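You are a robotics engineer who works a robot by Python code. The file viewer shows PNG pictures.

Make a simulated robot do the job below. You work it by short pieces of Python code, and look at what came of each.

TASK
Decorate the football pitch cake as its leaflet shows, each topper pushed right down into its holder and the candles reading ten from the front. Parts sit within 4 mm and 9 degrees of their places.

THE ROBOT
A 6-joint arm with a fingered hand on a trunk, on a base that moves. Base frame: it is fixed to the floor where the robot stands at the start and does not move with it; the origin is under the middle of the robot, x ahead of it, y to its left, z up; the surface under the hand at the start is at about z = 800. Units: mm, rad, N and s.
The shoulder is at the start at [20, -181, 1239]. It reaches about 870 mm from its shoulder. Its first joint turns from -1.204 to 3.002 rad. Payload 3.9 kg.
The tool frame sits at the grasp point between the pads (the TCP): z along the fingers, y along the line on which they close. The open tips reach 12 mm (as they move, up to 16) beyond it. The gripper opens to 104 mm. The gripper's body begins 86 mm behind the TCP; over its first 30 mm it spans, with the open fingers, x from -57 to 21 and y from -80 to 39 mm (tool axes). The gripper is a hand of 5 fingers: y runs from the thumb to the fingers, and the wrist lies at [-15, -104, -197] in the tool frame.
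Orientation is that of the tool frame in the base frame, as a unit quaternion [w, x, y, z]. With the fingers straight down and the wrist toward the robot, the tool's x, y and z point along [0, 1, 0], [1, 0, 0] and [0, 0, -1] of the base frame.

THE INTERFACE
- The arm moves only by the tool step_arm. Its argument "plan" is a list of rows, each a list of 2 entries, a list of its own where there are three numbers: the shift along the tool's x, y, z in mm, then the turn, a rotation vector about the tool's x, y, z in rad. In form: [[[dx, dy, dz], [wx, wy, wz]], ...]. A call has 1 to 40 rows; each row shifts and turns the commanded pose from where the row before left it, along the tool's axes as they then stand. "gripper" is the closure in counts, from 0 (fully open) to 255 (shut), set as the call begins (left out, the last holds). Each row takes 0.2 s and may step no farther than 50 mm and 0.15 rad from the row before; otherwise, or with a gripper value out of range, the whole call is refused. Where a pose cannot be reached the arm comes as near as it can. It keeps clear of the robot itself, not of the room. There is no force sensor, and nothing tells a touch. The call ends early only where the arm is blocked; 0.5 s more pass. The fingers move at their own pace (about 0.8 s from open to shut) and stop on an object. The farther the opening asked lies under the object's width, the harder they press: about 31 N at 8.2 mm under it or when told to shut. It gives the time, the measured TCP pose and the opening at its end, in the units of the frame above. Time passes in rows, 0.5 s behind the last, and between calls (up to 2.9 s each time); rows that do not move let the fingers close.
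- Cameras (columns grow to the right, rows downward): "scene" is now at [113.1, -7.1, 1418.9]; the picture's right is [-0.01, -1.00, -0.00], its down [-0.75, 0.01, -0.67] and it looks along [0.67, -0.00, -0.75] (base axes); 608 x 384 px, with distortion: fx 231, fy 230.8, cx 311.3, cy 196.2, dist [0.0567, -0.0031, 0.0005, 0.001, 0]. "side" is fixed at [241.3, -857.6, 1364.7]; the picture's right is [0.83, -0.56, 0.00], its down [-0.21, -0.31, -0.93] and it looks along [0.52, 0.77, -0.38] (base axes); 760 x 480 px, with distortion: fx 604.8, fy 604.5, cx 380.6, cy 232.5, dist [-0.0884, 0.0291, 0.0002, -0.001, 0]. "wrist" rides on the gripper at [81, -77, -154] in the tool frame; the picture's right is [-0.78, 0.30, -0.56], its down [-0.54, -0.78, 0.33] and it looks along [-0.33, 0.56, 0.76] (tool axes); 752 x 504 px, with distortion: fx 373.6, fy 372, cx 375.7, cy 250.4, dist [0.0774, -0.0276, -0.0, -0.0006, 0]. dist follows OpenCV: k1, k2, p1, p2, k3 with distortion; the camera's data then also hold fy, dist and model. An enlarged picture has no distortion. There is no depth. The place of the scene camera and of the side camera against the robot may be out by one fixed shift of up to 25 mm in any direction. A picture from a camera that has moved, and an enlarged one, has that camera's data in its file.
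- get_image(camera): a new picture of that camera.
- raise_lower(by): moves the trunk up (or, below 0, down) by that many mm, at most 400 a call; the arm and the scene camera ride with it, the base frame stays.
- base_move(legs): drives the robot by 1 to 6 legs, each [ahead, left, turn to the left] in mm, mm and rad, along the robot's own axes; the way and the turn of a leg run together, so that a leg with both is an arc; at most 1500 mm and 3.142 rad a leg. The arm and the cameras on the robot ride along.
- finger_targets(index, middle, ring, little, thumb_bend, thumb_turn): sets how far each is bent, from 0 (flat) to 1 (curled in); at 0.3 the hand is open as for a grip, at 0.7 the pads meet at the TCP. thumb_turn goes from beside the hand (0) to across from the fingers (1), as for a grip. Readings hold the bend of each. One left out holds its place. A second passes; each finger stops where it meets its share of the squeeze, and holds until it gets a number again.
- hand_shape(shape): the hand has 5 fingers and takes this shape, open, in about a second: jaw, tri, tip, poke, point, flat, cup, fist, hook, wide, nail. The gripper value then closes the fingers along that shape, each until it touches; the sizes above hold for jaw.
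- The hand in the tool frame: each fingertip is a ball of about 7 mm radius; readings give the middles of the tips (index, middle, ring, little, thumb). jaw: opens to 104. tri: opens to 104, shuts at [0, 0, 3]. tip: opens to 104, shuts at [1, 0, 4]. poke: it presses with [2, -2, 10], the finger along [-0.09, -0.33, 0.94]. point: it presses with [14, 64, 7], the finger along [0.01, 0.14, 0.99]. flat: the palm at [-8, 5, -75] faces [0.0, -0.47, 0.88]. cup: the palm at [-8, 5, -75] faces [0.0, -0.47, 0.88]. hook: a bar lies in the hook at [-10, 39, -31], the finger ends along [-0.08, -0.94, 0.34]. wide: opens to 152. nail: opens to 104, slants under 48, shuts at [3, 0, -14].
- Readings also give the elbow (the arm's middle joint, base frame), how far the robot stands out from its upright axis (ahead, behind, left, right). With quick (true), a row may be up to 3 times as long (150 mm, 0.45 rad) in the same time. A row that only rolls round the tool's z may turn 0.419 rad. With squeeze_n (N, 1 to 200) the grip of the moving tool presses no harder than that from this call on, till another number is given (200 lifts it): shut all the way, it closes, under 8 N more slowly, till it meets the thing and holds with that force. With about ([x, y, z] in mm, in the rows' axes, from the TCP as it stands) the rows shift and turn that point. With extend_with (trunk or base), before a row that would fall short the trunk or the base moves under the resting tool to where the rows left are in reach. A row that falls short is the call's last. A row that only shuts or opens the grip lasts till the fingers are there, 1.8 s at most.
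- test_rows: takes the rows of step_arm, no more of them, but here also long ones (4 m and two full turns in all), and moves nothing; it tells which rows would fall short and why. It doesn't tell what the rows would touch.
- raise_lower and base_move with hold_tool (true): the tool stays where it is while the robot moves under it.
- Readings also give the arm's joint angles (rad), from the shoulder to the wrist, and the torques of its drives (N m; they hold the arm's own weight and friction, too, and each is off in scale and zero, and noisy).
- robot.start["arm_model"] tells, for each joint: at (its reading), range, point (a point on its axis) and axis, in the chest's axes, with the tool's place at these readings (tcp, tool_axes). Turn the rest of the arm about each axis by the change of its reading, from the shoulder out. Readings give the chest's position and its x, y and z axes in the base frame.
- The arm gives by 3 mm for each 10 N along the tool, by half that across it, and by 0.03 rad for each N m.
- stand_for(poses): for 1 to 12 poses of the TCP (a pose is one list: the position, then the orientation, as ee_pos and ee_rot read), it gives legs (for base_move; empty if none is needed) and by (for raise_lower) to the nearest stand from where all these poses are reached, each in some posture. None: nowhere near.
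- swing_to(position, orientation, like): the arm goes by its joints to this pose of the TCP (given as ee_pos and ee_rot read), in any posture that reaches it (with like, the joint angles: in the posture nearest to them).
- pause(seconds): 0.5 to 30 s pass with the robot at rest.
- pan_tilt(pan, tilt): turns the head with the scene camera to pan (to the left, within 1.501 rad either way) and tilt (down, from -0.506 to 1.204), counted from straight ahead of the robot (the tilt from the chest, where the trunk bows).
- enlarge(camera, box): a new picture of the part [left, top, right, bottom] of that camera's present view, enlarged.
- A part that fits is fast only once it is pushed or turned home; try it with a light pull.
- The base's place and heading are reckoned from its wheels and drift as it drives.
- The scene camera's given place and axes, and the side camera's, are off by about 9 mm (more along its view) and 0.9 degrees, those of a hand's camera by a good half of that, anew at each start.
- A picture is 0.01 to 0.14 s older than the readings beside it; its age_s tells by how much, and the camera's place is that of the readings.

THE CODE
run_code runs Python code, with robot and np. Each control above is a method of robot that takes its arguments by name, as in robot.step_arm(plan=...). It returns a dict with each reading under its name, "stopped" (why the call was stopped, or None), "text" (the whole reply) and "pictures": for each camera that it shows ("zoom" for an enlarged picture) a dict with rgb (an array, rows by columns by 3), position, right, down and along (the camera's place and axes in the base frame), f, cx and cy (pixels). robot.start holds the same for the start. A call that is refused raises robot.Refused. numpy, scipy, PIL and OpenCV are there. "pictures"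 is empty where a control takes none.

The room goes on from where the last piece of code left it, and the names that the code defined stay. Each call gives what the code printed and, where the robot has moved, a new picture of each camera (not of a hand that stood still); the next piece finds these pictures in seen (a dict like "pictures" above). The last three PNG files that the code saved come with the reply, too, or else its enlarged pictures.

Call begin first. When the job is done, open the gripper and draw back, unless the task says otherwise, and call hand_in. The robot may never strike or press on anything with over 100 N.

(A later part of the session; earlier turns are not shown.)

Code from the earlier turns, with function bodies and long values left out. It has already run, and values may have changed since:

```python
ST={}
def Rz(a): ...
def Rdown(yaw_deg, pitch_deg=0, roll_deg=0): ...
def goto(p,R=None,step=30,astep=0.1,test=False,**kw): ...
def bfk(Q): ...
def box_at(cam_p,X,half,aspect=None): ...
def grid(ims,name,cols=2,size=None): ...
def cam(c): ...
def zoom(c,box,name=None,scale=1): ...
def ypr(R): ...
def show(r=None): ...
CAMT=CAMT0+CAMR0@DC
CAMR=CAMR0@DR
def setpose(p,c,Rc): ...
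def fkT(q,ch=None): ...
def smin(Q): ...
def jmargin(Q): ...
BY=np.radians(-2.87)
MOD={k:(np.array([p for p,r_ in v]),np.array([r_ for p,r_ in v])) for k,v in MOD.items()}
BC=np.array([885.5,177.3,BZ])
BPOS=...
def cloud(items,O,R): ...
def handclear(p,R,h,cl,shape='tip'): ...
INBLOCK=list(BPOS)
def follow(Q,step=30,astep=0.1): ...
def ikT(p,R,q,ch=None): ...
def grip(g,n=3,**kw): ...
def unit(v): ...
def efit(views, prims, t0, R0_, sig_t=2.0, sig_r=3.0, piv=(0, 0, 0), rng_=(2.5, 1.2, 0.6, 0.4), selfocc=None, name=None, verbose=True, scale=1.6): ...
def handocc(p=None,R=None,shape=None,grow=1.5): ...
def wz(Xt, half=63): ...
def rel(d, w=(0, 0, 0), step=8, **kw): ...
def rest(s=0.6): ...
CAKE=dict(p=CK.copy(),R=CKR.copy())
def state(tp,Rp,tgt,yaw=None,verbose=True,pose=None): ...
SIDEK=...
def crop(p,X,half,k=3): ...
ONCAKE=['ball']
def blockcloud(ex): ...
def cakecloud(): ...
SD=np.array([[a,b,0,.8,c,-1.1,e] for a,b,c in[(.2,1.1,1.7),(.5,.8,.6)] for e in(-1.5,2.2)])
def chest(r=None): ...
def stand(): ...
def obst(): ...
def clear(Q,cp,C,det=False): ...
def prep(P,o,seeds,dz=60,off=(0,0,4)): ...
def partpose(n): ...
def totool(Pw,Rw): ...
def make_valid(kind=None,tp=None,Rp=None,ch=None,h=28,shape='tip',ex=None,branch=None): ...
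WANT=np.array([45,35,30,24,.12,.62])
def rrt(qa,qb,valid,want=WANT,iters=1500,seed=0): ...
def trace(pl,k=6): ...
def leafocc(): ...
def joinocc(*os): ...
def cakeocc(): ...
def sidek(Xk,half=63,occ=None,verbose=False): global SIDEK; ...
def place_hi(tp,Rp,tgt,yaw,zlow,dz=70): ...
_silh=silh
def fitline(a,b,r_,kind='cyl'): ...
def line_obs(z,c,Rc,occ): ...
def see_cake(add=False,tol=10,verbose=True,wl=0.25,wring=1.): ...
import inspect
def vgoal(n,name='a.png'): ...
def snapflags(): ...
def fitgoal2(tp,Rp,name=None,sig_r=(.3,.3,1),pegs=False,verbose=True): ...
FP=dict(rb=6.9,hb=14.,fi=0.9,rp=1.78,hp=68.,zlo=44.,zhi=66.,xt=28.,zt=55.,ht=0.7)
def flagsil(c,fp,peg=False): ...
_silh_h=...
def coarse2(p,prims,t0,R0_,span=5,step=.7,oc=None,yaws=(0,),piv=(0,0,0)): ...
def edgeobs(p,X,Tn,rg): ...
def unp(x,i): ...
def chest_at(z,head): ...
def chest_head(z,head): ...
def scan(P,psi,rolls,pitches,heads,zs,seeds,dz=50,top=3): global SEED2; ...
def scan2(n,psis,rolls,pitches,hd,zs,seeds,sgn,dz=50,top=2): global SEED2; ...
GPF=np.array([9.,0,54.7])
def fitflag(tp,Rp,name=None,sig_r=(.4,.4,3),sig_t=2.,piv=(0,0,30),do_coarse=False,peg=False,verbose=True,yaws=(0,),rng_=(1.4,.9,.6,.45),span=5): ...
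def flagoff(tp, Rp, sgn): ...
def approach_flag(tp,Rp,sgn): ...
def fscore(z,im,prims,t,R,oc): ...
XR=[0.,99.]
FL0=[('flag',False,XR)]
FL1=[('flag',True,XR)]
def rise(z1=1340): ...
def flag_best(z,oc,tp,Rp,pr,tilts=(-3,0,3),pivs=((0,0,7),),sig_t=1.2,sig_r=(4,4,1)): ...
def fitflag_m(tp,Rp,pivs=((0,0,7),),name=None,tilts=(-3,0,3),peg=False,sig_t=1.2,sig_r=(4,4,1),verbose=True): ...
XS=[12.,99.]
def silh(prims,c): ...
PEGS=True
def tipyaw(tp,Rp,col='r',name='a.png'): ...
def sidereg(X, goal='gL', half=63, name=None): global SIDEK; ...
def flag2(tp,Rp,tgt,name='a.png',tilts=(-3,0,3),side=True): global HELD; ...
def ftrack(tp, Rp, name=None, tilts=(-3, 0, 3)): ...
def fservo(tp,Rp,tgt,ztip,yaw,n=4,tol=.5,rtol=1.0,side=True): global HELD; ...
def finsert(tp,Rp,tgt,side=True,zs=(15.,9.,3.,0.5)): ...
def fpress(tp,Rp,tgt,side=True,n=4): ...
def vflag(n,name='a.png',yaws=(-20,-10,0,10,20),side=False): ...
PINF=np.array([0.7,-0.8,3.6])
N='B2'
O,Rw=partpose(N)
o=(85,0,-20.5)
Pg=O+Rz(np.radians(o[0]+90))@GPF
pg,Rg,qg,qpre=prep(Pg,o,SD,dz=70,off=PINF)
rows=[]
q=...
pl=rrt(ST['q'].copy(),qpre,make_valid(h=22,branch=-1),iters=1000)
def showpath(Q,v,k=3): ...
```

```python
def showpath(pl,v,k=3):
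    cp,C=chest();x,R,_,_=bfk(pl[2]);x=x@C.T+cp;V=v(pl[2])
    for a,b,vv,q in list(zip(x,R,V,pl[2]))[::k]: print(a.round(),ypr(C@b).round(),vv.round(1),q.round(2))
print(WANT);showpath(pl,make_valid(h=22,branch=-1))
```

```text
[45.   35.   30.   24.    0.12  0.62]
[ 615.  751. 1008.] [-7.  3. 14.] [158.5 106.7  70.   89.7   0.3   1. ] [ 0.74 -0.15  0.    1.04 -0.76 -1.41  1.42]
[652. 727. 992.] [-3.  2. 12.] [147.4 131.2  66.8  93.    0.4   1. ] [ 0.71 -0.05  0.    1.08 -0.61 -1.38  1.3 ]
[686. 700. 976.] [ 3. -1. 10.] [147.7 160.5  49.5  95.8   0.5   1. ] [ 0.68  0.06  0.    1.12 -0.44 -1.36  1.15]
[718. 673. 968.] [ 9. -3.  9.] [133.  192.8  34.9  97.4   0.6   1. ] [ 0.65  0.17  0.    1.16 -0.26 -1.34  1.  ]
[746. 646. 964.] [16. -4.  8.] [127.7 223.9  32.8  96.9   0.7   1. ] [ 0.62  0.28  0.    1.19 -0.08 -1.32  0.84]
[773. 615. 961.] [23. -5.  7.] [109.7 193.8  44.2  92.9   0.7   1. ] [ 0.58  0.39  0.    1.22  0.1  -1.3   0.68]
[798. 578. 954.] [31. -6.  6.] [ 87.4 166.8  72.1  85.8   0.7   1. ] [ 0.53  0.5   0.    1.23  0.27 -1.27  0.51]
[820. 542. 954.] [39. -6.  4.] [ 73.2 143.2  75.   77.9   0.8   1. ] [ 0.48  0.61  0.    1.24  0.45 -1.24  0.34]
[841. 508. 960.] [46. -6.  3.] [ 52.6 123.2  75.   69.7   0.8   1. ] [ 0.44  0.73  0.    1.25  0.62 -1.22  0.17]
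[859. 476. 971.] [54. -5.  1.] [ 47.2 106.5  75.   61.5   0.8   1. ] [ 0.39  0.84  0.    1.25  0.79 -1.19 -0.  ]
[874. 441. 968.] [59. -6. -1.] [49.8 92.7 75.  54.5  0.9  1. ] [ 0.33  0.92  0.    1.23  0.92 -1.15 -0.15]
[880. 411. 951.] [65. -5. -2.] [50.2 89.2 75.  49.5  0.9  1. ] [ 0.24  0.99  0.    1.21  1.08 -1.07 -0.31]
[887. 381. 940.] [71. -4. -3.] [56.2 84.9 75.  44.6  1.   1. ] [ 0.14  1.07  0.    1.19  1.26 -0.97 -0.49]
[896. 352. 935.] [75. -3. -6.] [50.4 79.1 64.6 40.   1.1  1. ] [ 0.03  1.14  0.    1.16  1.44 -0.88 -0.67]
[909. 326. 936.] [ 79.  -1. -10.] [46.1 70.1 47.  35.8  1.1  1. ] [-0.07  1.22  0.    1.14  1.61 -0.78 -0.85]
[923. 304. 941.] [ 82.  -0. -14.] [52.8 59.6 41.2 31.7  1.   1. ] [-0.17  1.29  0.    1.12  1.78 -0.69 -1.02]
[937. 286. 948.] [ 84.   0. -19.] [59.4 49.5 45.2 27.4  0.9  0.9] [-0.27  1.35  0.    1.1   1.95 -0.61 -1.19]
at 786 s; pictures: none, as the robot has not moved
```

```python
v=make_valid(h=22,branch=-1)
qw,e=ikT(np.array([790,560,1040.]),Rdown(30,0,0),ST['q']+np.array([0,.6,0,.3,1,-.1,-1]));print(e,qw.round(2))
W2=np.array([48,38,60,24,.12,.62])
p1=rrt(ST['q'].copy(),qw,v,want=W2);p2=rrt(qw,qpre,v,want=W2,iters=1500)
if p1 and p2:
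    ok=follow(p1[2],step=20,astep=.09);show()
    if ok:
        p2=rrt(ST['q'].copy(),qpre,make_valid(h=22,branch=-1),want=W2,iters=1500);trace(p2,4);ok=follow(p2[2],step=14,astep=.07);rest();show()
        if ok:
            goto(pg+[0,0,60],Rg,8);rest();show()
            XR[:]=[0,99];tp,Rp=totool(*partpose(N));tp,Rp=fitflag(tp,Rp,name='a.png',do_coarse=True)
            z=zoom('side',[280,80,520,320]);grid([z['rgb']],'b.png',1)
```

```text
0.0013044813871896863 [ 0.49  0.55  0.    1.53  0.18 -1.48  0.56]
path n 18 min leaf/wall/hand/smin/jm/down [ 79.95 111.36  60.1   85.42   0.26   0.97] ends [162.7  99.9  70.   88.5   0.2   1. ] [ 80.  183.2  70.   85.4   0.5   1. ]
path n 36 min leaf/wall/hand/smin/jm/down [48.24 46.09 47.55 25.86  0.54  0.94] ends [ 80.  183.2  70.   85.4   0.5   1. ] [61.6 46.1 47.6 25.9  0.9  0.9]
t 791.0 p [ 793.3  558.5 1035.3] ypr [29.9 -0.1 -0.1] open 27.7 q [ 0.5   0.54  0.    1.53  0.16 -1.49  0.55] cz 1339.6
path n 38 min leaf/wall/hand/smin/jm/down [48.11 45.58 45.06 25.86  0.54  0.94] ends [ 79.6 183.9  70.   86.    0.5   1. ] [62.  45.6 45.1 25.9  0.9  0.9]
793 556 1034 (31 0 0) | 812 531 1009 (41 -1 -2) | 832 500 989 (51 -1 -3) | 849 474 981 (59 -1 -5) | 861 448 972 (67 0 -6) | 875 418 967 (74 0 -8) | 892 389 966 (80 0 -11) | 913 362 974 (84 1 -16) | 926 326 961 (84 0 -17) | 939 288 950 (85 0 -19)
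t 800.5 p [948.  279.4 945.4] ypr [ 85.1   0.3 -20.2] open 27.7 q [-0.28  1.37  0.    1.09  1.98 -0.59 -1.24] cz 1338.5
t 801.7 p [941.4 280.7 941.9] ypr [ 85.1   0.1 -20.6] open 27.7 q [-0.35  1.4   0.    1.14  2.02 -0.53 -1.22] cz 1338.5
efit n 181 med 0.02 in 0.99; dt [-0.05  0.04 -0.02] dr [-0.1  0.2 -0.5] sd [0.24 0.29 0.89] [0.1 0.2 0.2]
   pole at z55 in tool [14.37 -0.91 60.92] gp [22.8  -1.15 57.78] at [949.4 279.3 825.1] tilt [-0.2 -0.1] yaw 176.6 open 27.7
at 802 s; pictures: scene, wrist, side, a.png, b.png
```

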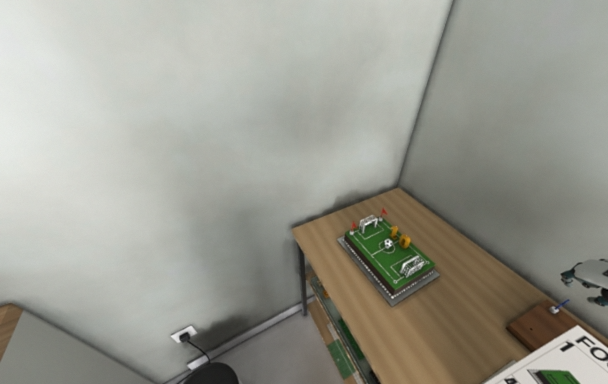

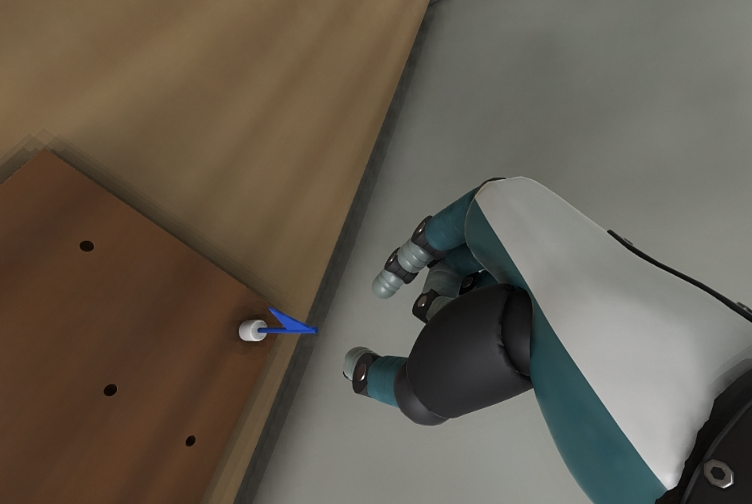

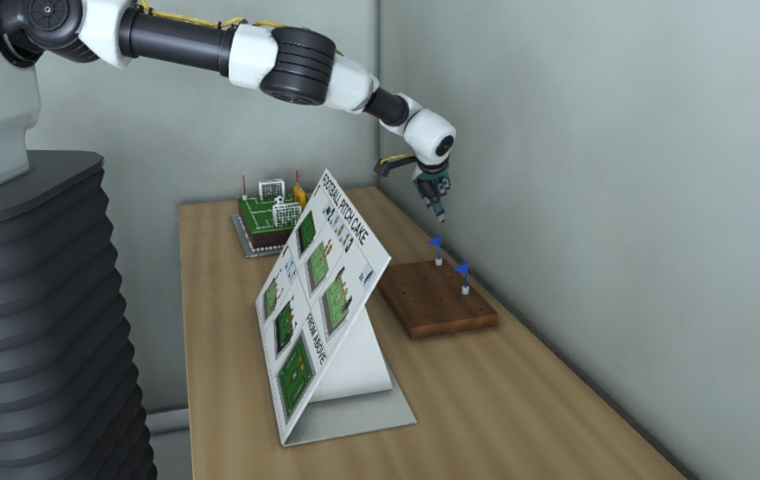

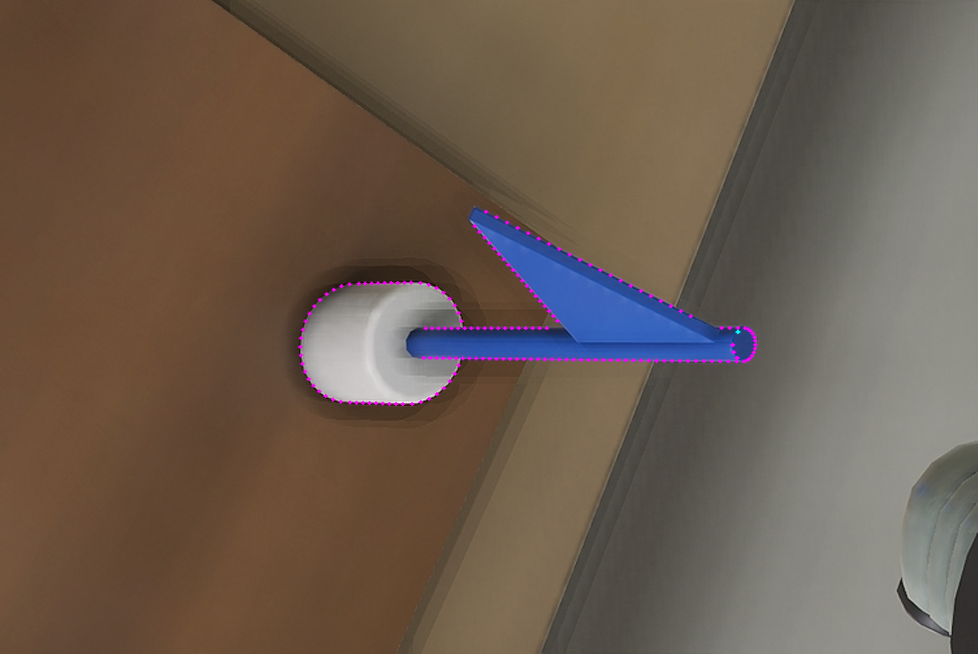

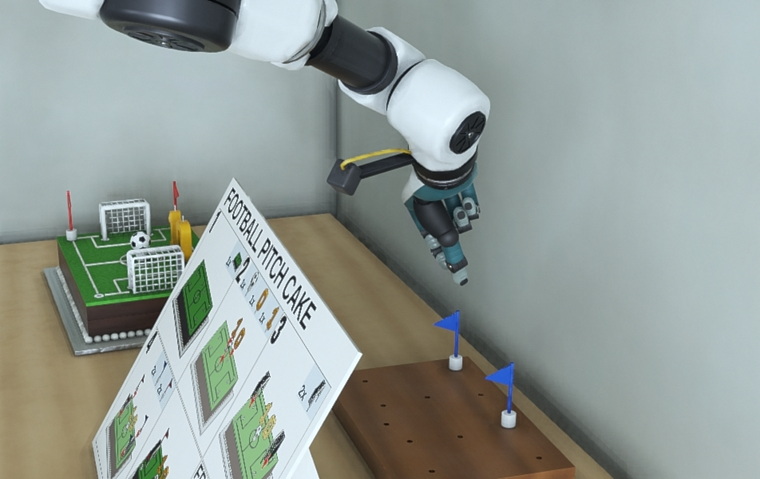

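```python
tp,Rp=approach_flag(tp,Rp,1);show()
print([float(a[0]) for a in clear(ST['q'][None],*chest(),True)])
z=zoom('side',[280,80,520,320]);grid([z['rgb']],'b.png',1)
```

```text
pole at z55 in tool [ 2.24  0.05 31.78] gp [10.68 -0.17 28.66] at [949.  280.  824.8] tilt [-0.3 -0.1] yaw 176.5 open 27.7
efit n 184 med 0.02 in 0.99; dt [ 0.48  0.04 -0.09] dr [ 0.1 -0.1 -0. ] sd [0.22 0.2  0.46] [0.1 0.2 0.3]
   pole at z55 in tool [-7.29 -0.72  6.65] gp [ 1.14 -0.94  3.51] at [949.1 280.  824.6] tilt [-0.2 -0. ] yaw 176.5 open 27.7
off [ 0.45  0.08 -0.09]
t 806.7 p [939.9 281.5 883. ] ypr [ 85.1   0.1 -20.6] open 27.7 q [-0.05  1.14  0.    0.96  1.73 -0.67 -1.31] cz 1338.5
[48.0445039811716, 55.34009105200573, 76.71441862083884]
at 807 s; pictures: scene, wrist, side, a.png, b.png
```

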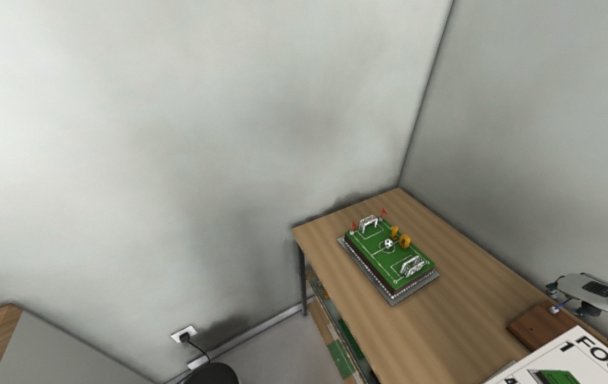

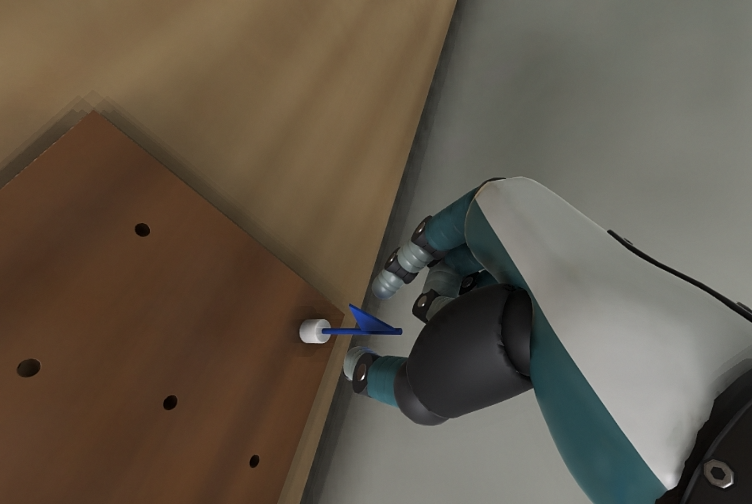

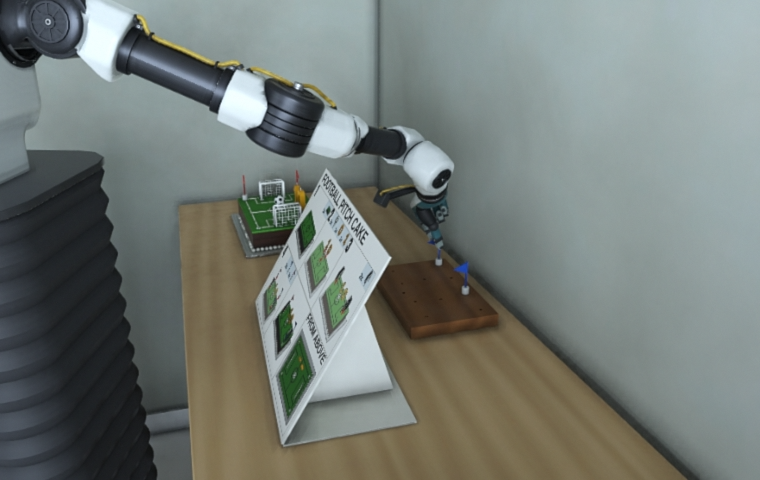

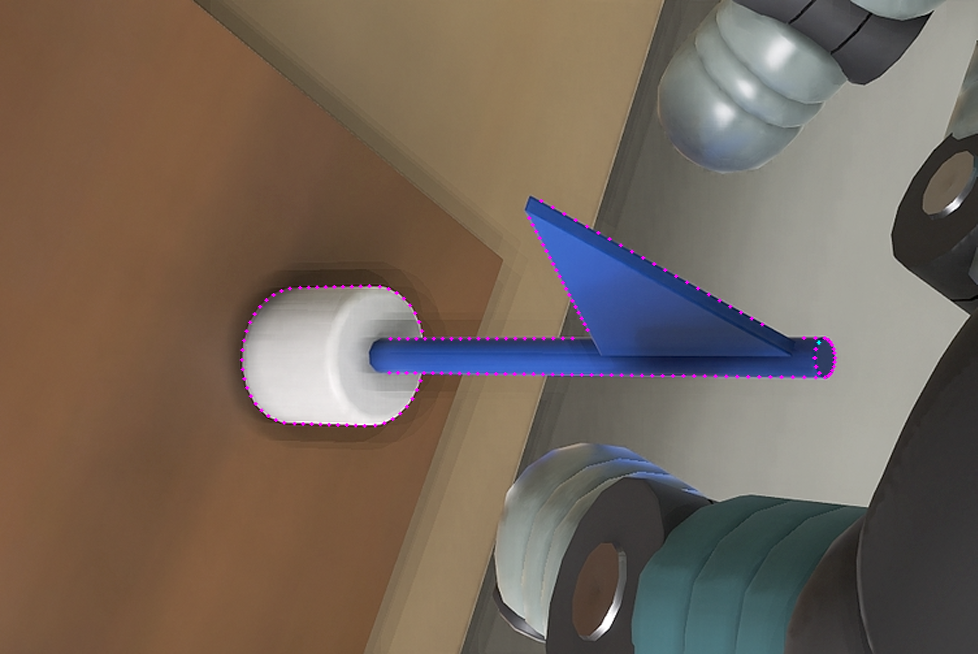

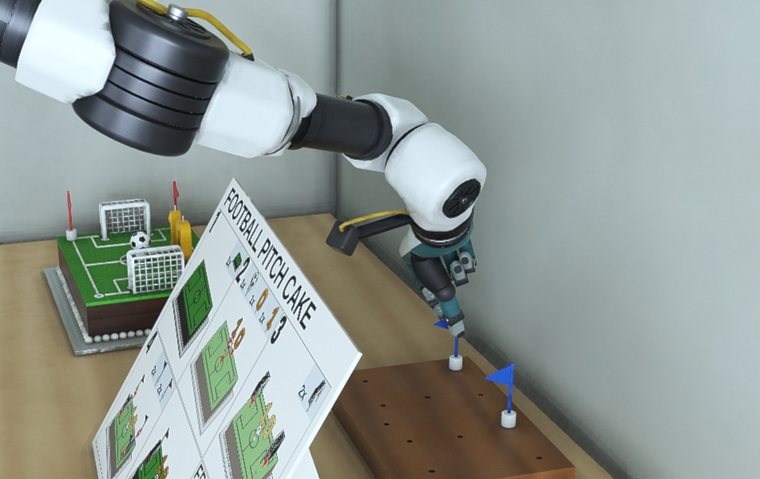

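```python
grip(255,10,squeeze_n=6);rest();show();print(np.array(ST['r']['fingertips'])[[0,4]].tolist())
XR[:]=[0,99];t0_,R0_=tp.copy(),Rp.copy()
def fitblue(tp,Rp,name=None,tilts=(-3,0,3),yaws=(-6,0,6),pivs=((0,0,7),),peg=False,sig_t=.7,verbose=True):
    z=wz(tp+Rp@[5,0,26],90);oc=handocc(grow=.5);pr=FL1 if peg else FL0;res=[]
    for yw in yaws: res+=flag_best(z,oc,tp,Rp@Rz(np.radians(yw)),pr,tilts,pivs,sig_t,(4,4,8))
    res.sort(key=lambda r:-r[0]);_,t,R=res[0]
    if verbose: print('scores',[round(float(r[0]),2) for r in res[:6]])
    t1,R1=efit([(z,oc)],pr,t,R,sig_t=sig_t,sig_r=(4,4,8),piv=[0,0,30],rng_=(.6,.45),name=name,scale=1.3,verbose=verbose)
    Rw=ST['R']@R1
    if verbose: print('   pole at z55 in tool',(t1+R1@[0,0,GPF[2]]).round(2),'gp',(t1+R1@GPF).round(2),'at',(ST['p']+ST['R']@t1).round(1),'tilt',np.degrees(Rw[:2,2]).round(1),'yaw %.1f'%np.degrees(np.arctan2(Rw[1,0],Rw[0,0])),'open',ST['r']['opening'])
    return t1,R1
tp,Rp=fitblue(tp,Rp,name='a.png',yaws=(-6,0,6,12))
```

```text
t 810.3 p [940.  281.5 883. ] ypr [ 85.1   0.1 -20.6] open 0.0 q [-0.05  1.14  0.    0.96  1.73 -0.67 -1.31] cz 1338.5
[[2.4, 2.2, 4.1], [-0.4, -8.1, 2.7]]
scores [2.16, 2.15, 2.15, 2.15, 2.14, 2.14]
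efit n 130 med 0.03 in 0.94; dt [ 0.04 -0.09 -0.13] dr [-0.1  0.  -0.2] sd [0.22 0.22 0.52] [0.2 0.2 0.5]
   pole at z55 in tool [-7.21 -0.88  6.25] gp [ 1.18 -2.06  3.2 ] at [949.4 279.2 825. ] tilt [-0.6  0.7] yaw -177.4 open 0.0
at 810 s; pictures: scene, wrist, side, a.png
```

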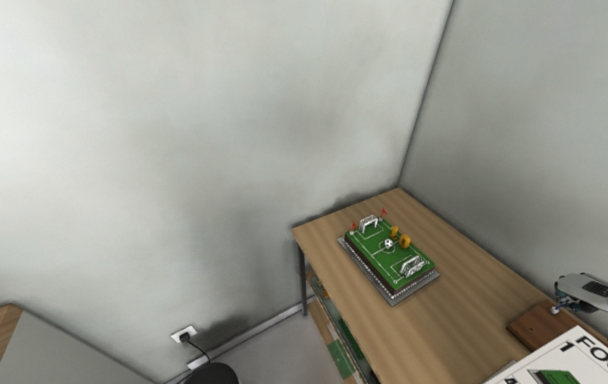

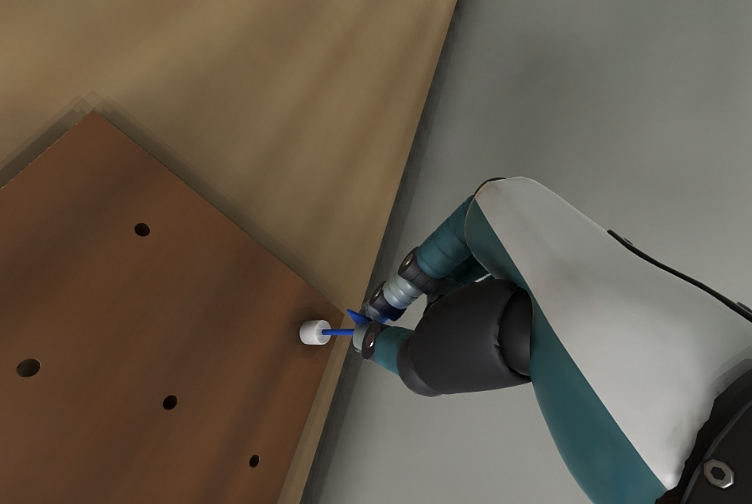

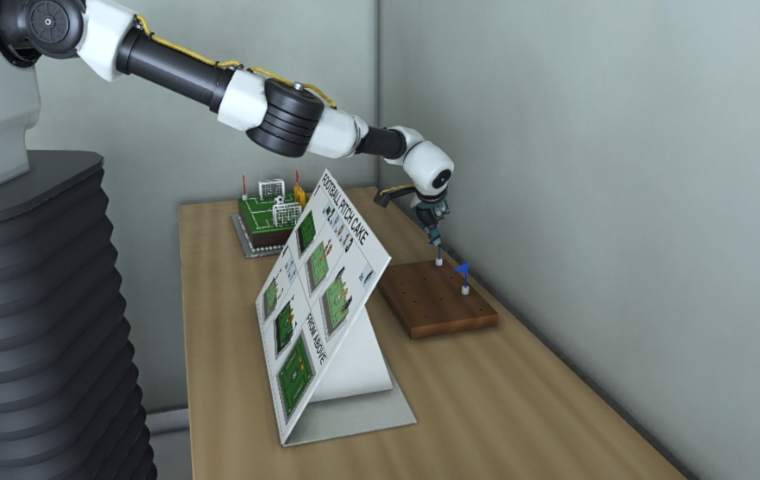

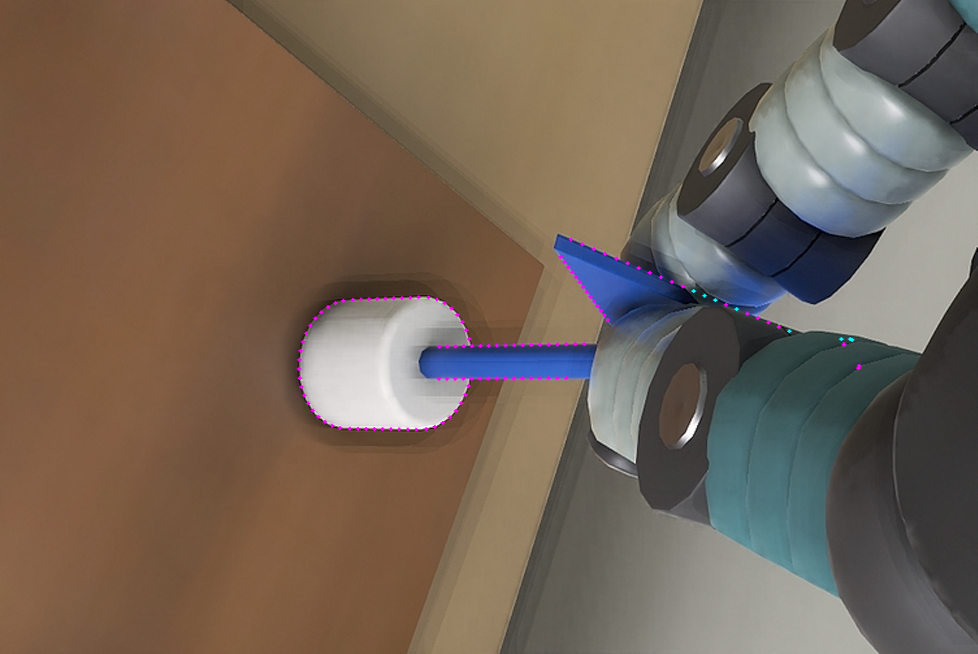

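```python
ZMAX=[99.]
def silh(prims,c):
    if prims[0][0]=='flag':
        far=np.linalg.norm(c)>600
        P,Tn,k=flagsil(c,FP,prims[0][1] or (far and PEGS));pen=np.arange(len(P))>=len(P)-44
        if len(prims[0])>2:
            xr=XS if far else prims[0][2];k&=~(pen&((P[:,0]<xr[0])|(P[:,0]>xr[1])))
        if far: return P[k],Tn[k]
        if ZMAX[0]<60: k&=pen|(P[:,2]<ZMAX[0]);return P[k],Tn[k]
        P2,T2=_silh([('circ',[0,0,FP['hp']-.05],FP['rp']-.1,1)]*2+[('circ',[0,0,FP['hp']-.1],FP['rp']-.03,-1)],c)
        return np.vstack([P[k],P2]),np.vstack([Tn[k],T2])
    return _silh_h(prims,c)
ZMAX[0]=39.;XR[:]=[17,99]
rel([0,0,8],step=2);rest();tp,Rp=fitblue(tp,Rp,yaws=(0,),pivs=(GPF,))
z=zoom('side',[405,215,475,295]);grid([z['rgb']],'b.png',1)
if np.linalg.norm(tp+Rp@GPF-t0_-R0_@GPF)<3:
    rel([0,0,22],step=3);rel([0,0,30],step=8);rest();tp,Rp=fitblue(tp,Rp,yaws=(0,),pivs=(GPF,),peg=True,name='a.png')
```

```text
scores [2.47, 2.47, 2.47, 2.47, 2.47, 2.47]
efit n 106 med 0.03 in 1.00; dt [ 0.02 -0.01 -0.04] dr [0. 0. 0.] sd [0.23 0.22 0.54] [0.3 0.3 0.6]
   pole at z55 in tool [-7.15 -1.09  6.14] gp [ 1.26 -2.18  3.14] at [948.  279.  833.2] tilt [-0.9  0.3] yaw -177.9 open 0.0
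scores [2.39, 2.39, 2.39, 2.39, 2.39, 1.35]
efit n 120 med 0.03 in 0.99; dt [ 0.02 -0.01  0.01] dr [ 0. -0.  0.] sd [0.22 0.21 0.55] [0.2 0.3 0.5]
   pole at z55 in tool [-6.79 -0.76  6.34] gp [ 1.58 -1.9   3.24] at [949.2 276.5 884.5] tilt [-0.4  3.4] yaw -177.7 open 0.0
at 816 s; pictures: scene, wrist, side, b.png, a.png
```

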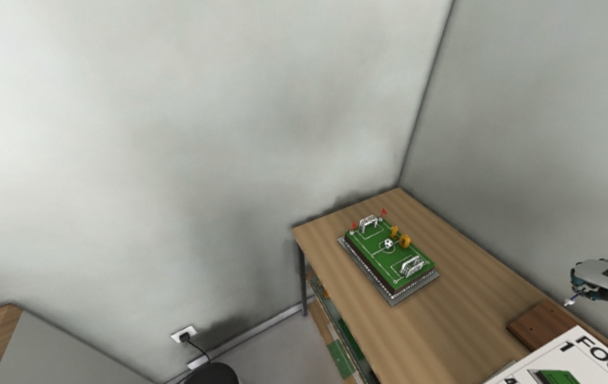

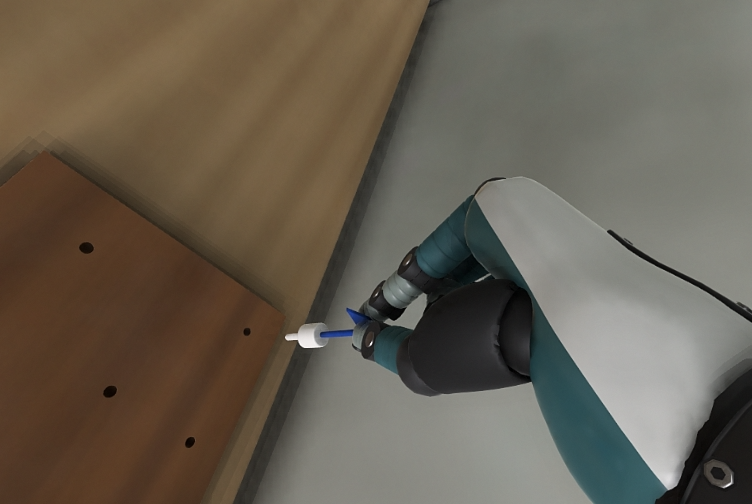

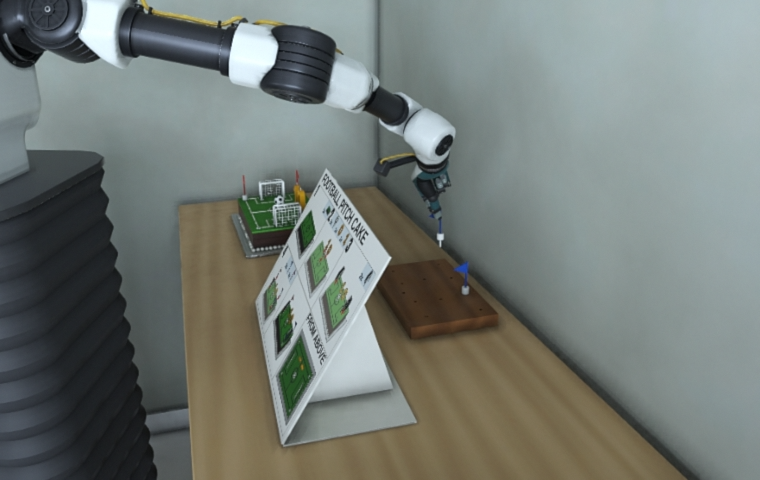

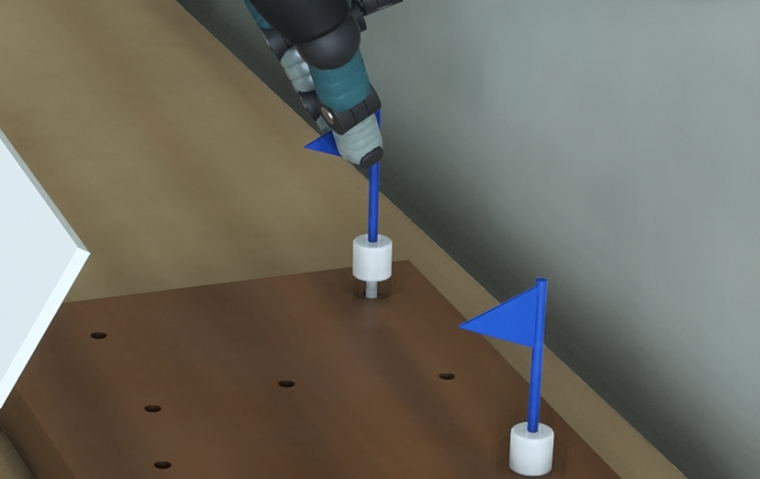

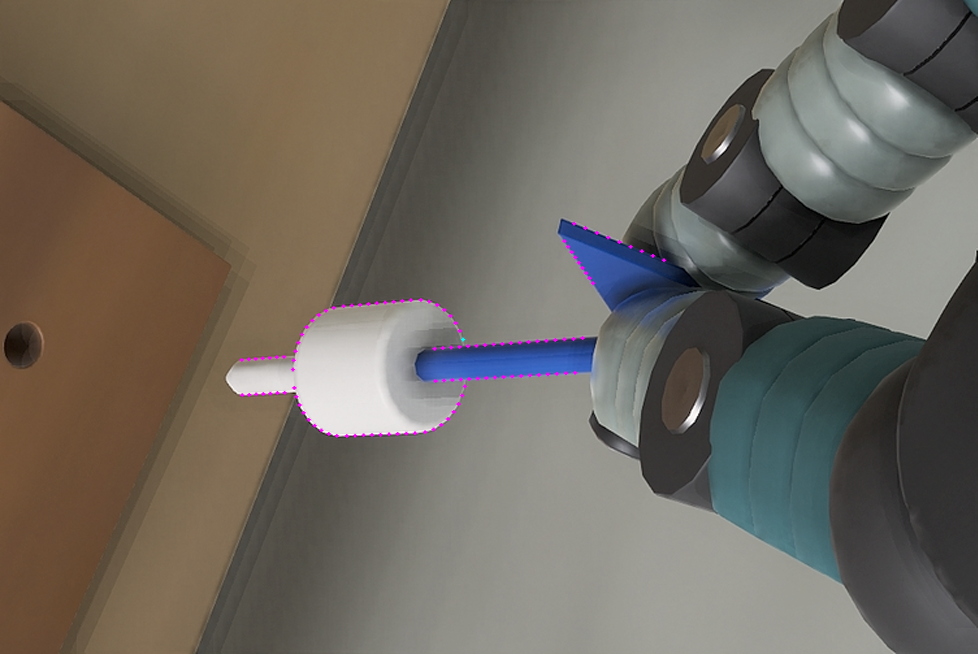

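```python
INBLOCK.remove(N);HELD=('flag',tp,Rp);TG=[72,-112]
for zl in(1240,1290,1338): print(zl);pp,Rq,qhi=place_hi(tp,Rp,TG,90,zl)
print(handclear(pp,Rq,18,cakecloud()))
v=make_valid('flag',tp,Rp,h=8,branch=-1)
qw,e=ikT(pp+[0,0,130],Rq,qhi);print(e,qw.round(2),v(qw[None]).round(2))
p1=rrt(ST['q'].copy(),qw,v,want=np.array([46,38,40,24,.12,.62]),iters=2000)
if p1: showpath(p1,v,3)
```

```text
1240
90 [ -7.   3. -20.] score 59 leaf 83 wall 210 smin 90 jm 0.12[ 0.72  0.21  0.    1.12 -0.63 -1.77  0.91]
[[1240.0, 0.0, 140.6, 209.9, 144.4, 95.8, 0.1], [1272.8, 0.0, 155.2, 209.9, 173.7, 94.5, 0.1], [1305.7, 0.0, 170.4, 209.9, 202.8, 93.2, 0.1], [1338.5, 0.0, 186.2, 209.9, 232.9, 91.9, 0.1]]
1290
90 [ -7.   3. -20.] score 83 leaf 83 wall 210 smin 81 jm 0.21[ 0.69  0.19  0.    0.99 -0.63 -1.66  1.01]
[[1290.0, 0.0, 154.2, 209.9, 151.4, 90.0, 0.2], [1306.2, 0.0, 162.1, 209.9, 167.3, 89.3, 0.2], [1322.3, 0.0, 170.0, 209.9, 183.3, 88.6, 0.2], [1338.5, 0.0, 178.1, 209.9, 199.2, 87.8, 0.2]]
1338
90 [ -7.   3. -20.] score 83 leaf 83 wall 210 smin 67 jm 0.32[ 0.68  0.18  0.    0.82 -0.64 -1.53  1.11]
[[1338.0, 0.0, 174.1, 209.9, 151.4, 81.7, 0.3], [1338.2, 0.0, 174.1, 209.9, 151.6, 81.7, 0.3], [1338.3, 0.0, 174.2, 209.9, 151.7, 81.7, 0.3], [1338.5, 0.0, 174.3, 209.9, 151.9, 81.7, 0.3]]
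15.728521911798232
0.00013295417412313005 [ 0.76  0.21  0.    1.11 -0.65 -1.8   0.87] [[174.88 210.94  75.    89.01   0.2    0.94]]
path n 47 min leaf/wall/hand/smin/jm/down [46.07 53.5  44.25 24.98  0.2   0.86] ends [55.8 51.3 43.1 24.   0.8  0.9] [174.9 210.9  75.   89.    0.2   0.9]
[935. 289. 947.] [ 86.  -0. -20.] [54.7 53.5 44.3 25.   0.8  0.9] [-0.33  1.39  0.    1.16  1.97 -0.54 -1.18]
[930. 308. 953.] [ 87.  -1. -20.] [52.2 58.6 50.  27.8  0.9  0.9] [-0.26  1.36  0.    1.2   1.81 -0.59 -1.07]
[928. 325. 959.] [ 87.  -2. -21.] [49.8 61.9 56.5 30.7  1.   0.9] [-0.19  1.32  0.    1.23  1.64 -0.65 -0.97]
[927. 341. 963.] [ 88.  -4. -22.] [46.5 64.2 63.1 34.5  1.   0.9] [-0.12  1.26  0.    1.26  1.47 -0.7  -0.89]
[929. 357. 971.] [ 87.  -5. -24.] [47.5 64.6 75.  38.4  1.1  0.9] [-0.04  1.21  0.    1.29  1.29 -0.76 -0.8 ]
[928. 372. 977.] [ 85.  -6. -26.] [53.2 65.8 75.  43.   1.2  0.9] [ 0.03  1.15  0.    1.32  1.12 -0.83 -0.7 ]
[927. 387. 984.] [ 81.  -7. -27.] [62.9 67.1 75.  48.1  1.1  0.9] [ 0.1   1.08  0.    1.34  0.94 -0.9  -0.59]
[925. 401. 994.] [ 77.  -7. -29.] [54.9 68.6 75.  53.6  1.   0.9] [ 0.16  1.02  0.    1.36  0.77 -0.97 -0.48]
[ 920.  415. 1003.] [ 70.  -7. -30.] [48.7 72.1 75.  59.4  1.   0.9] [ 0.23  0.95  0.    1.38  0.59 -1.05 -0.35]
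[ 913.  429. 1015.] [ 63.  -5. -31.] [46.5 77.3 75.  65.3  0.9  0.9] [ 0.29  0.87  0.    1.4   0.42 -1.13 -0.21]
[ 902.  438. 1011.] [ 53.  -5. -29.] [48.8 85.  75.  71.6  0.8  0.9] [ 0.36  0.78  0.    1.37  0.25 -1.23 -0.06]
[ 883.  450. 1002.] [ 41.  -5. -26.] [61.4 99.3 75.  77.2  0.7  0.9] [ 0.43  0.67  0.    1.32  0.09 -1.34  0.12]
[859. 468. 999.] [ 30.  -4. -25.] [ 76.1 120.6  75.   81.3   0.6   0.9] [ 0.51  0.57  0.    1.27 -0.08 -1.44  0.29]
[ 831.  490. 1003.] [ 18.  -3. -23.] [ 93.9 148.1  75.   84.5   0.5   0.9] [ 0.58  0.46  0.    1.22 -0.25 -1.55  0.46]
[ 799.  515. 1015.] [  7.  -1. -22.] [123.2 179.7  75.   87.    0.3   0.9] [ 0.66  0.35  0.    1.17 -0.42 -1.66  0.64]
[ 764.  541. 1036.] [ -4.   2. -21.] [161.  217.2  75.   88.7   0.2   0.9] [ 0.73  0.24  0.    1.12 -0.59 -1.77  0.81]
at 816 s; pictures: none, as the robot has not moved
```

```python
ok=follow(p1[2],step=14,astep=.07);rest();show()
def flag2b(tp,Rp,tgt,name='a.png',side=True,peg=True,tilts=(-3,0,3)):
    global HELD
    tp,Rp=fitblue(tp,Rp,tilts=tilts,yaws=(0,),pivs=(GPF,),peg=peg,sig_t=.5,verbose=False)
    if HELD: HELD=('flag',tp,Rp)
    pt,Rt=see_cake(verbose=False);z=wz(tp+Rp@[5,0,26],90);zc=setpose(z,pt+Rt@CAMT,Rt@CAMR);views=[(zc,handocc(pt,Rt,grow=.5))]
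    X=pt+Rt@(tp+Rp@[0,0,26])
    if side:
        views.append((crop(setpose(zoom('side',box_at(setpose(cam('side'),*SIDEK),X,63)),*SIDEK),X,120,2.1),joinocc(handocc(pt,Rt,grow=0),leafocc(),cakeocc())))
    tk,Rk=efit(views,FL1 if peg else FL0,pt+Rt@tp,Rt@Rp,sig_t=1.5 if side else .3,sig_r=[3,3,5],piv=[0,0,30] if side else GPF,name=name,scale=1.0,rng_=(1.6,1.2,.8,.6,.45) if side else (.6,.45),verbose=bool(name))
    tp,Rp=Rt.T@(tk-pt),Rt.T@Rk;state(tp,Rp,tgt,pose=(pt,Rt));print('   gp in tool',(tp+Rp@GPF).round(2))
    if HELD: HELD=('flag',tp,Rp)
    return tp,Rp
if ok:
    goto(pp+[0,0,95],Rq,10);rest()
    zs=sidereg(np.array([20,-96,60.]),goal='gR',name='b.png')
    tp,Rp=fitblue(tp,Rp,yaws=(0,),pivs=(GPF,),peg=True)
    tp,Rp=flag2b(tp,Rp,TG)
```

```text
t 829.4 p [ 755.8  550.2 1044.2] ypr [ -7.1   3.  -19.9] open 0.0 q [ 0.75  0.21  0.    1.12 -0.64 -1.81  0.86] cz 1339.5
efit n 195 med 0.16 in 0.53; dt [-0.37  0.    0.11] dr [ 0. -0.  0.] sd [0.06 0.05 0.05] [0. 0. 0.]
scores [2.19, 2.19, 2.08, 1.96, 1.96, 0.63]
efit n 120 med 0.03 in 1.00; dt [-0.06  0.05  0.12] dr [ 0. -0.  0.] sd [0.24 0.22 0.55] [0.2 0.2 0.6]
   pole at z55 in tool [-7.16 -0.42  6.19] gp [ 1.28 -1.21  3.18] at [747.5 540.5 949.9] tilt [3.2 0.3] yaw 87.7 open 0.0
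efit n 121 med 0.03 in 0.98; efit n 89 med 0.04 in 0.93; dt [ 0.72 -1.68 -1.65] dr [ 0.1 -0.1 -0.4] sd [0.03 0.09 0.12] [0.1 0.2 0.4]
tip [-3.35 -3.96 73.59] seat [-2.3  -3.89 91.56] tilt [3.3 0.2] yaw 87.1
   gp in tool [ 0.29 -0.22  5.44]
at 831 s; pictures: scene, wrist, side, b.png, a.png
```

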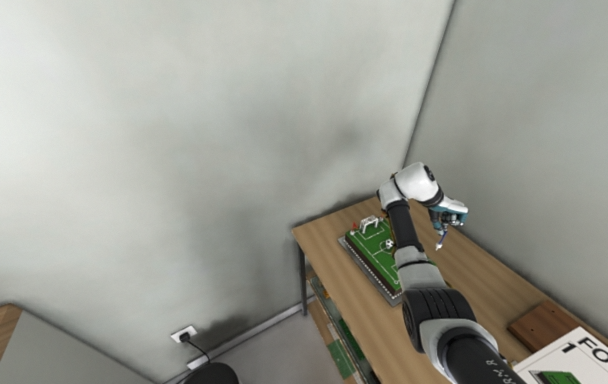

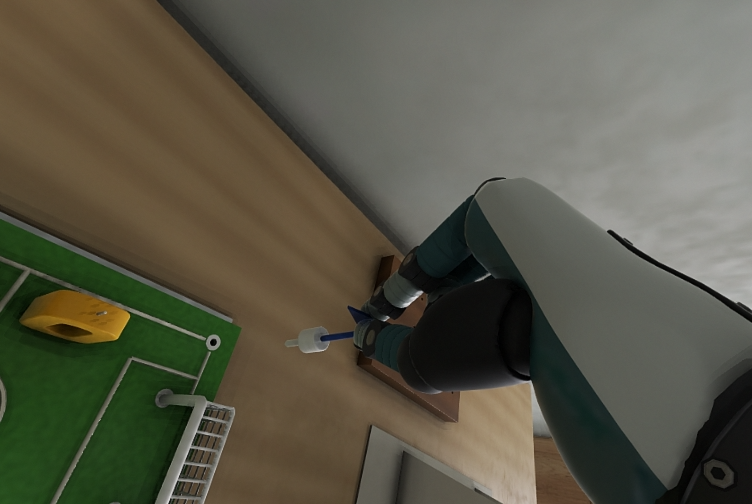

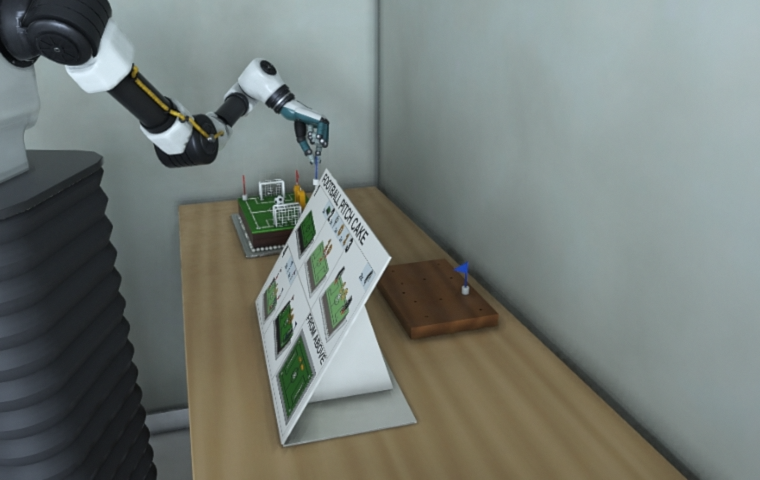

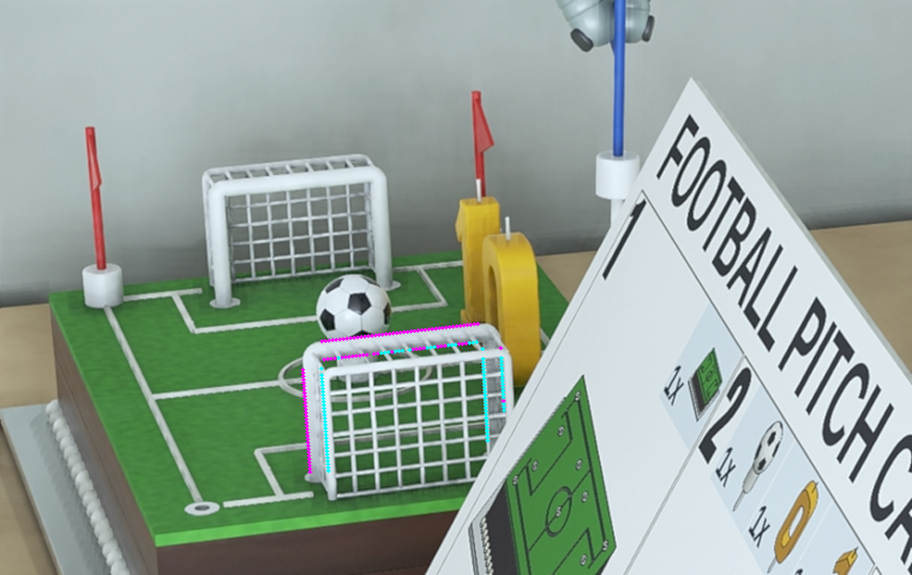

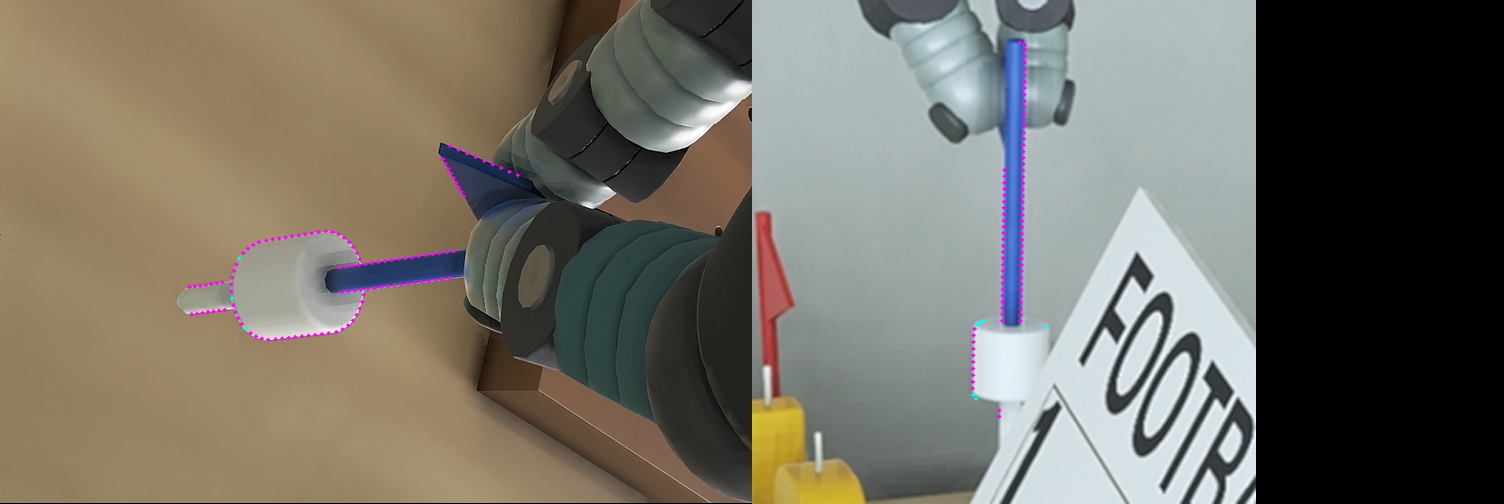

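```python
ray=unit(tp+Rp@[0,0,30]-CAMT);tp=tp-1.6*ray;HELD=('flag',tp,Rp)
pf,Rf,qf=place_hi(tp,Rp,[-72,-112],90,1338)
q=ST['q'].copy();rows=[];v=make_valid('flag',tp,Rp,h=8,branch=-1)
way=[ST['p']+(pf+[0,0,100]-ST['p'])*s for s in np.linspace(0,1,5)]+[pf+[0,0,s] for s in(70,40,22)]
for w_ in way: q,e=ikT(w_,Rf,q);rows.append([e,*v(q[None])[0]])
print(np.array(rows).round(2))
```

```text
90 [ -5.   7. -19.] score 93 leaf 110 wall 214 smin 105 jm 0.19[ 0.39 -0.09  0.    1.29 -0.92 -1.69  1.08]
[[1338.0, 0.0, 237.2, 214.4, 168.6, 114.0, 0.2], [1338.5, 0.0, 237.5, 214.4, 169.0, 114.0, 0.2], [1339.0, 0.0, 237.7, 214.4, 169.5, 114.0, 0.2], [1339.5, 0.0, 238.0, 214.4, 169.9, 114.0, 0.2]]
[[  0.   166.83 215.95  51.93  91.17   0.31   0.94]
 [  0.02 172.59 215.58  29.61 100.32   0.25   0.94]
 [  0.02 173.95 215.2   30.14 107.68   0.2    0.94]
 [  0.01 179.98 214.82  32.13 113.39   0.16   0.94]
 [  0.01 177.5  214.45  50.4  116.59   0.14   0.94]
 [  0.   164.54 214.45  36.27 113.74   0.19   0.94]
 [  0.   138.15 214.45  18.68 110.14   0.24   0.94]
 [  0.   122.96 214.45   0.68 107.64   0.28   0.94]]
at 831 s; pictures: none, as the robot has not moved
```

```python
goto(ST['p']+[0,0,15],Rf,10);goto(pf+[0,0,110],Rf,12);goto(pf+[0,0,45],Rf,8);rest()
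tp,Rp=flag2b(tp,Rp,[-72,-112],name=None,side=False)
pt,Rt,seat,tip,Rw=state(tp,Rp,[-72,-112],verbose=False);rel(CAKE['R']@(np.array([0,0,7.])-tip),step=5);rest()
tp,Rp=flag2b(tp,Rp,[-72,-112],name=None,side=False)
pt,Rt=see_cake();own=((MOD['flag'][0]@Rp.T+tp)@Rt.T+pt,MOD['flag'][1]+2)
zs=sidek(np.array([-60,-112,25.]),occ=joinocc(handocc(pt,Rt),own),verbose=True)
t2,R2=flag2b(tp,Rp,[-72,-112])
tw,Rw_=fitblue(t2,R2,tilts=(0,),yaws=(0,),pivs=(GPF,),peg=True,sig_t=5.)
```

```text
tip [-1.3   0.12 26.26] seat [-1.12  0.01 44.26] tilt [ 0.6 -0.3] yaw 89.7
   gp in tool [ 0.98 -0.64  3.97]
tip [-0.57 -0.12  6.87] seat [-0.28 -0.24 24.87] tilt [ 0.9 -0.4] yaw 89.5
   gp in tool [ 1.01 -0.43  3.87]
holders ['FR'] lines 317 rms 0.06 tool [ -71.33 -103.3    83.63] cake at [678.8 654.3 856.3] drot [ 0.08  0.14 -0.02]
efit n 38 med 0.10 in 0.79; dt [ 0.14 -0.   -0.15] dr [ 0. -0.  0.] sd [0.21 0.3  0.14] [0. 0. 0.]
efit n 121 med 0.04 in 1.00; efit n 144 med 0.10 in 0.86; dt [ 0.33 -0.51 -0.45] dr [ 0.1 -0.   0.1] sd [0.04 0.08 0.08] [0.1 0.2 0.3]
tip [-0.32 -0.6   6.42] seat [-0.   -0.72 24.42] tilt [ 1.  -0.4] yaw 89.6
   gp in tool [ 0.7  -0.11  4.49]
scores [2.41]
efit n 121 med 0.03 in 1.00; dt [ 0.04 -0.03 -0.07] dr [-0.  0. -0.] sd [0.44 0.41 1.09] [0.2 0.2 0.6]
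   pole at z55 in tool [-7.4   0.2   6.82] gp [ 1.05 -0.46  3.8 ] at [607.1 541.9 881.2] tilt [ 0.7 -0.3] yaw 89.7 open 0.0
at 840 s; pictures: scene, wrist, side, a.png
```

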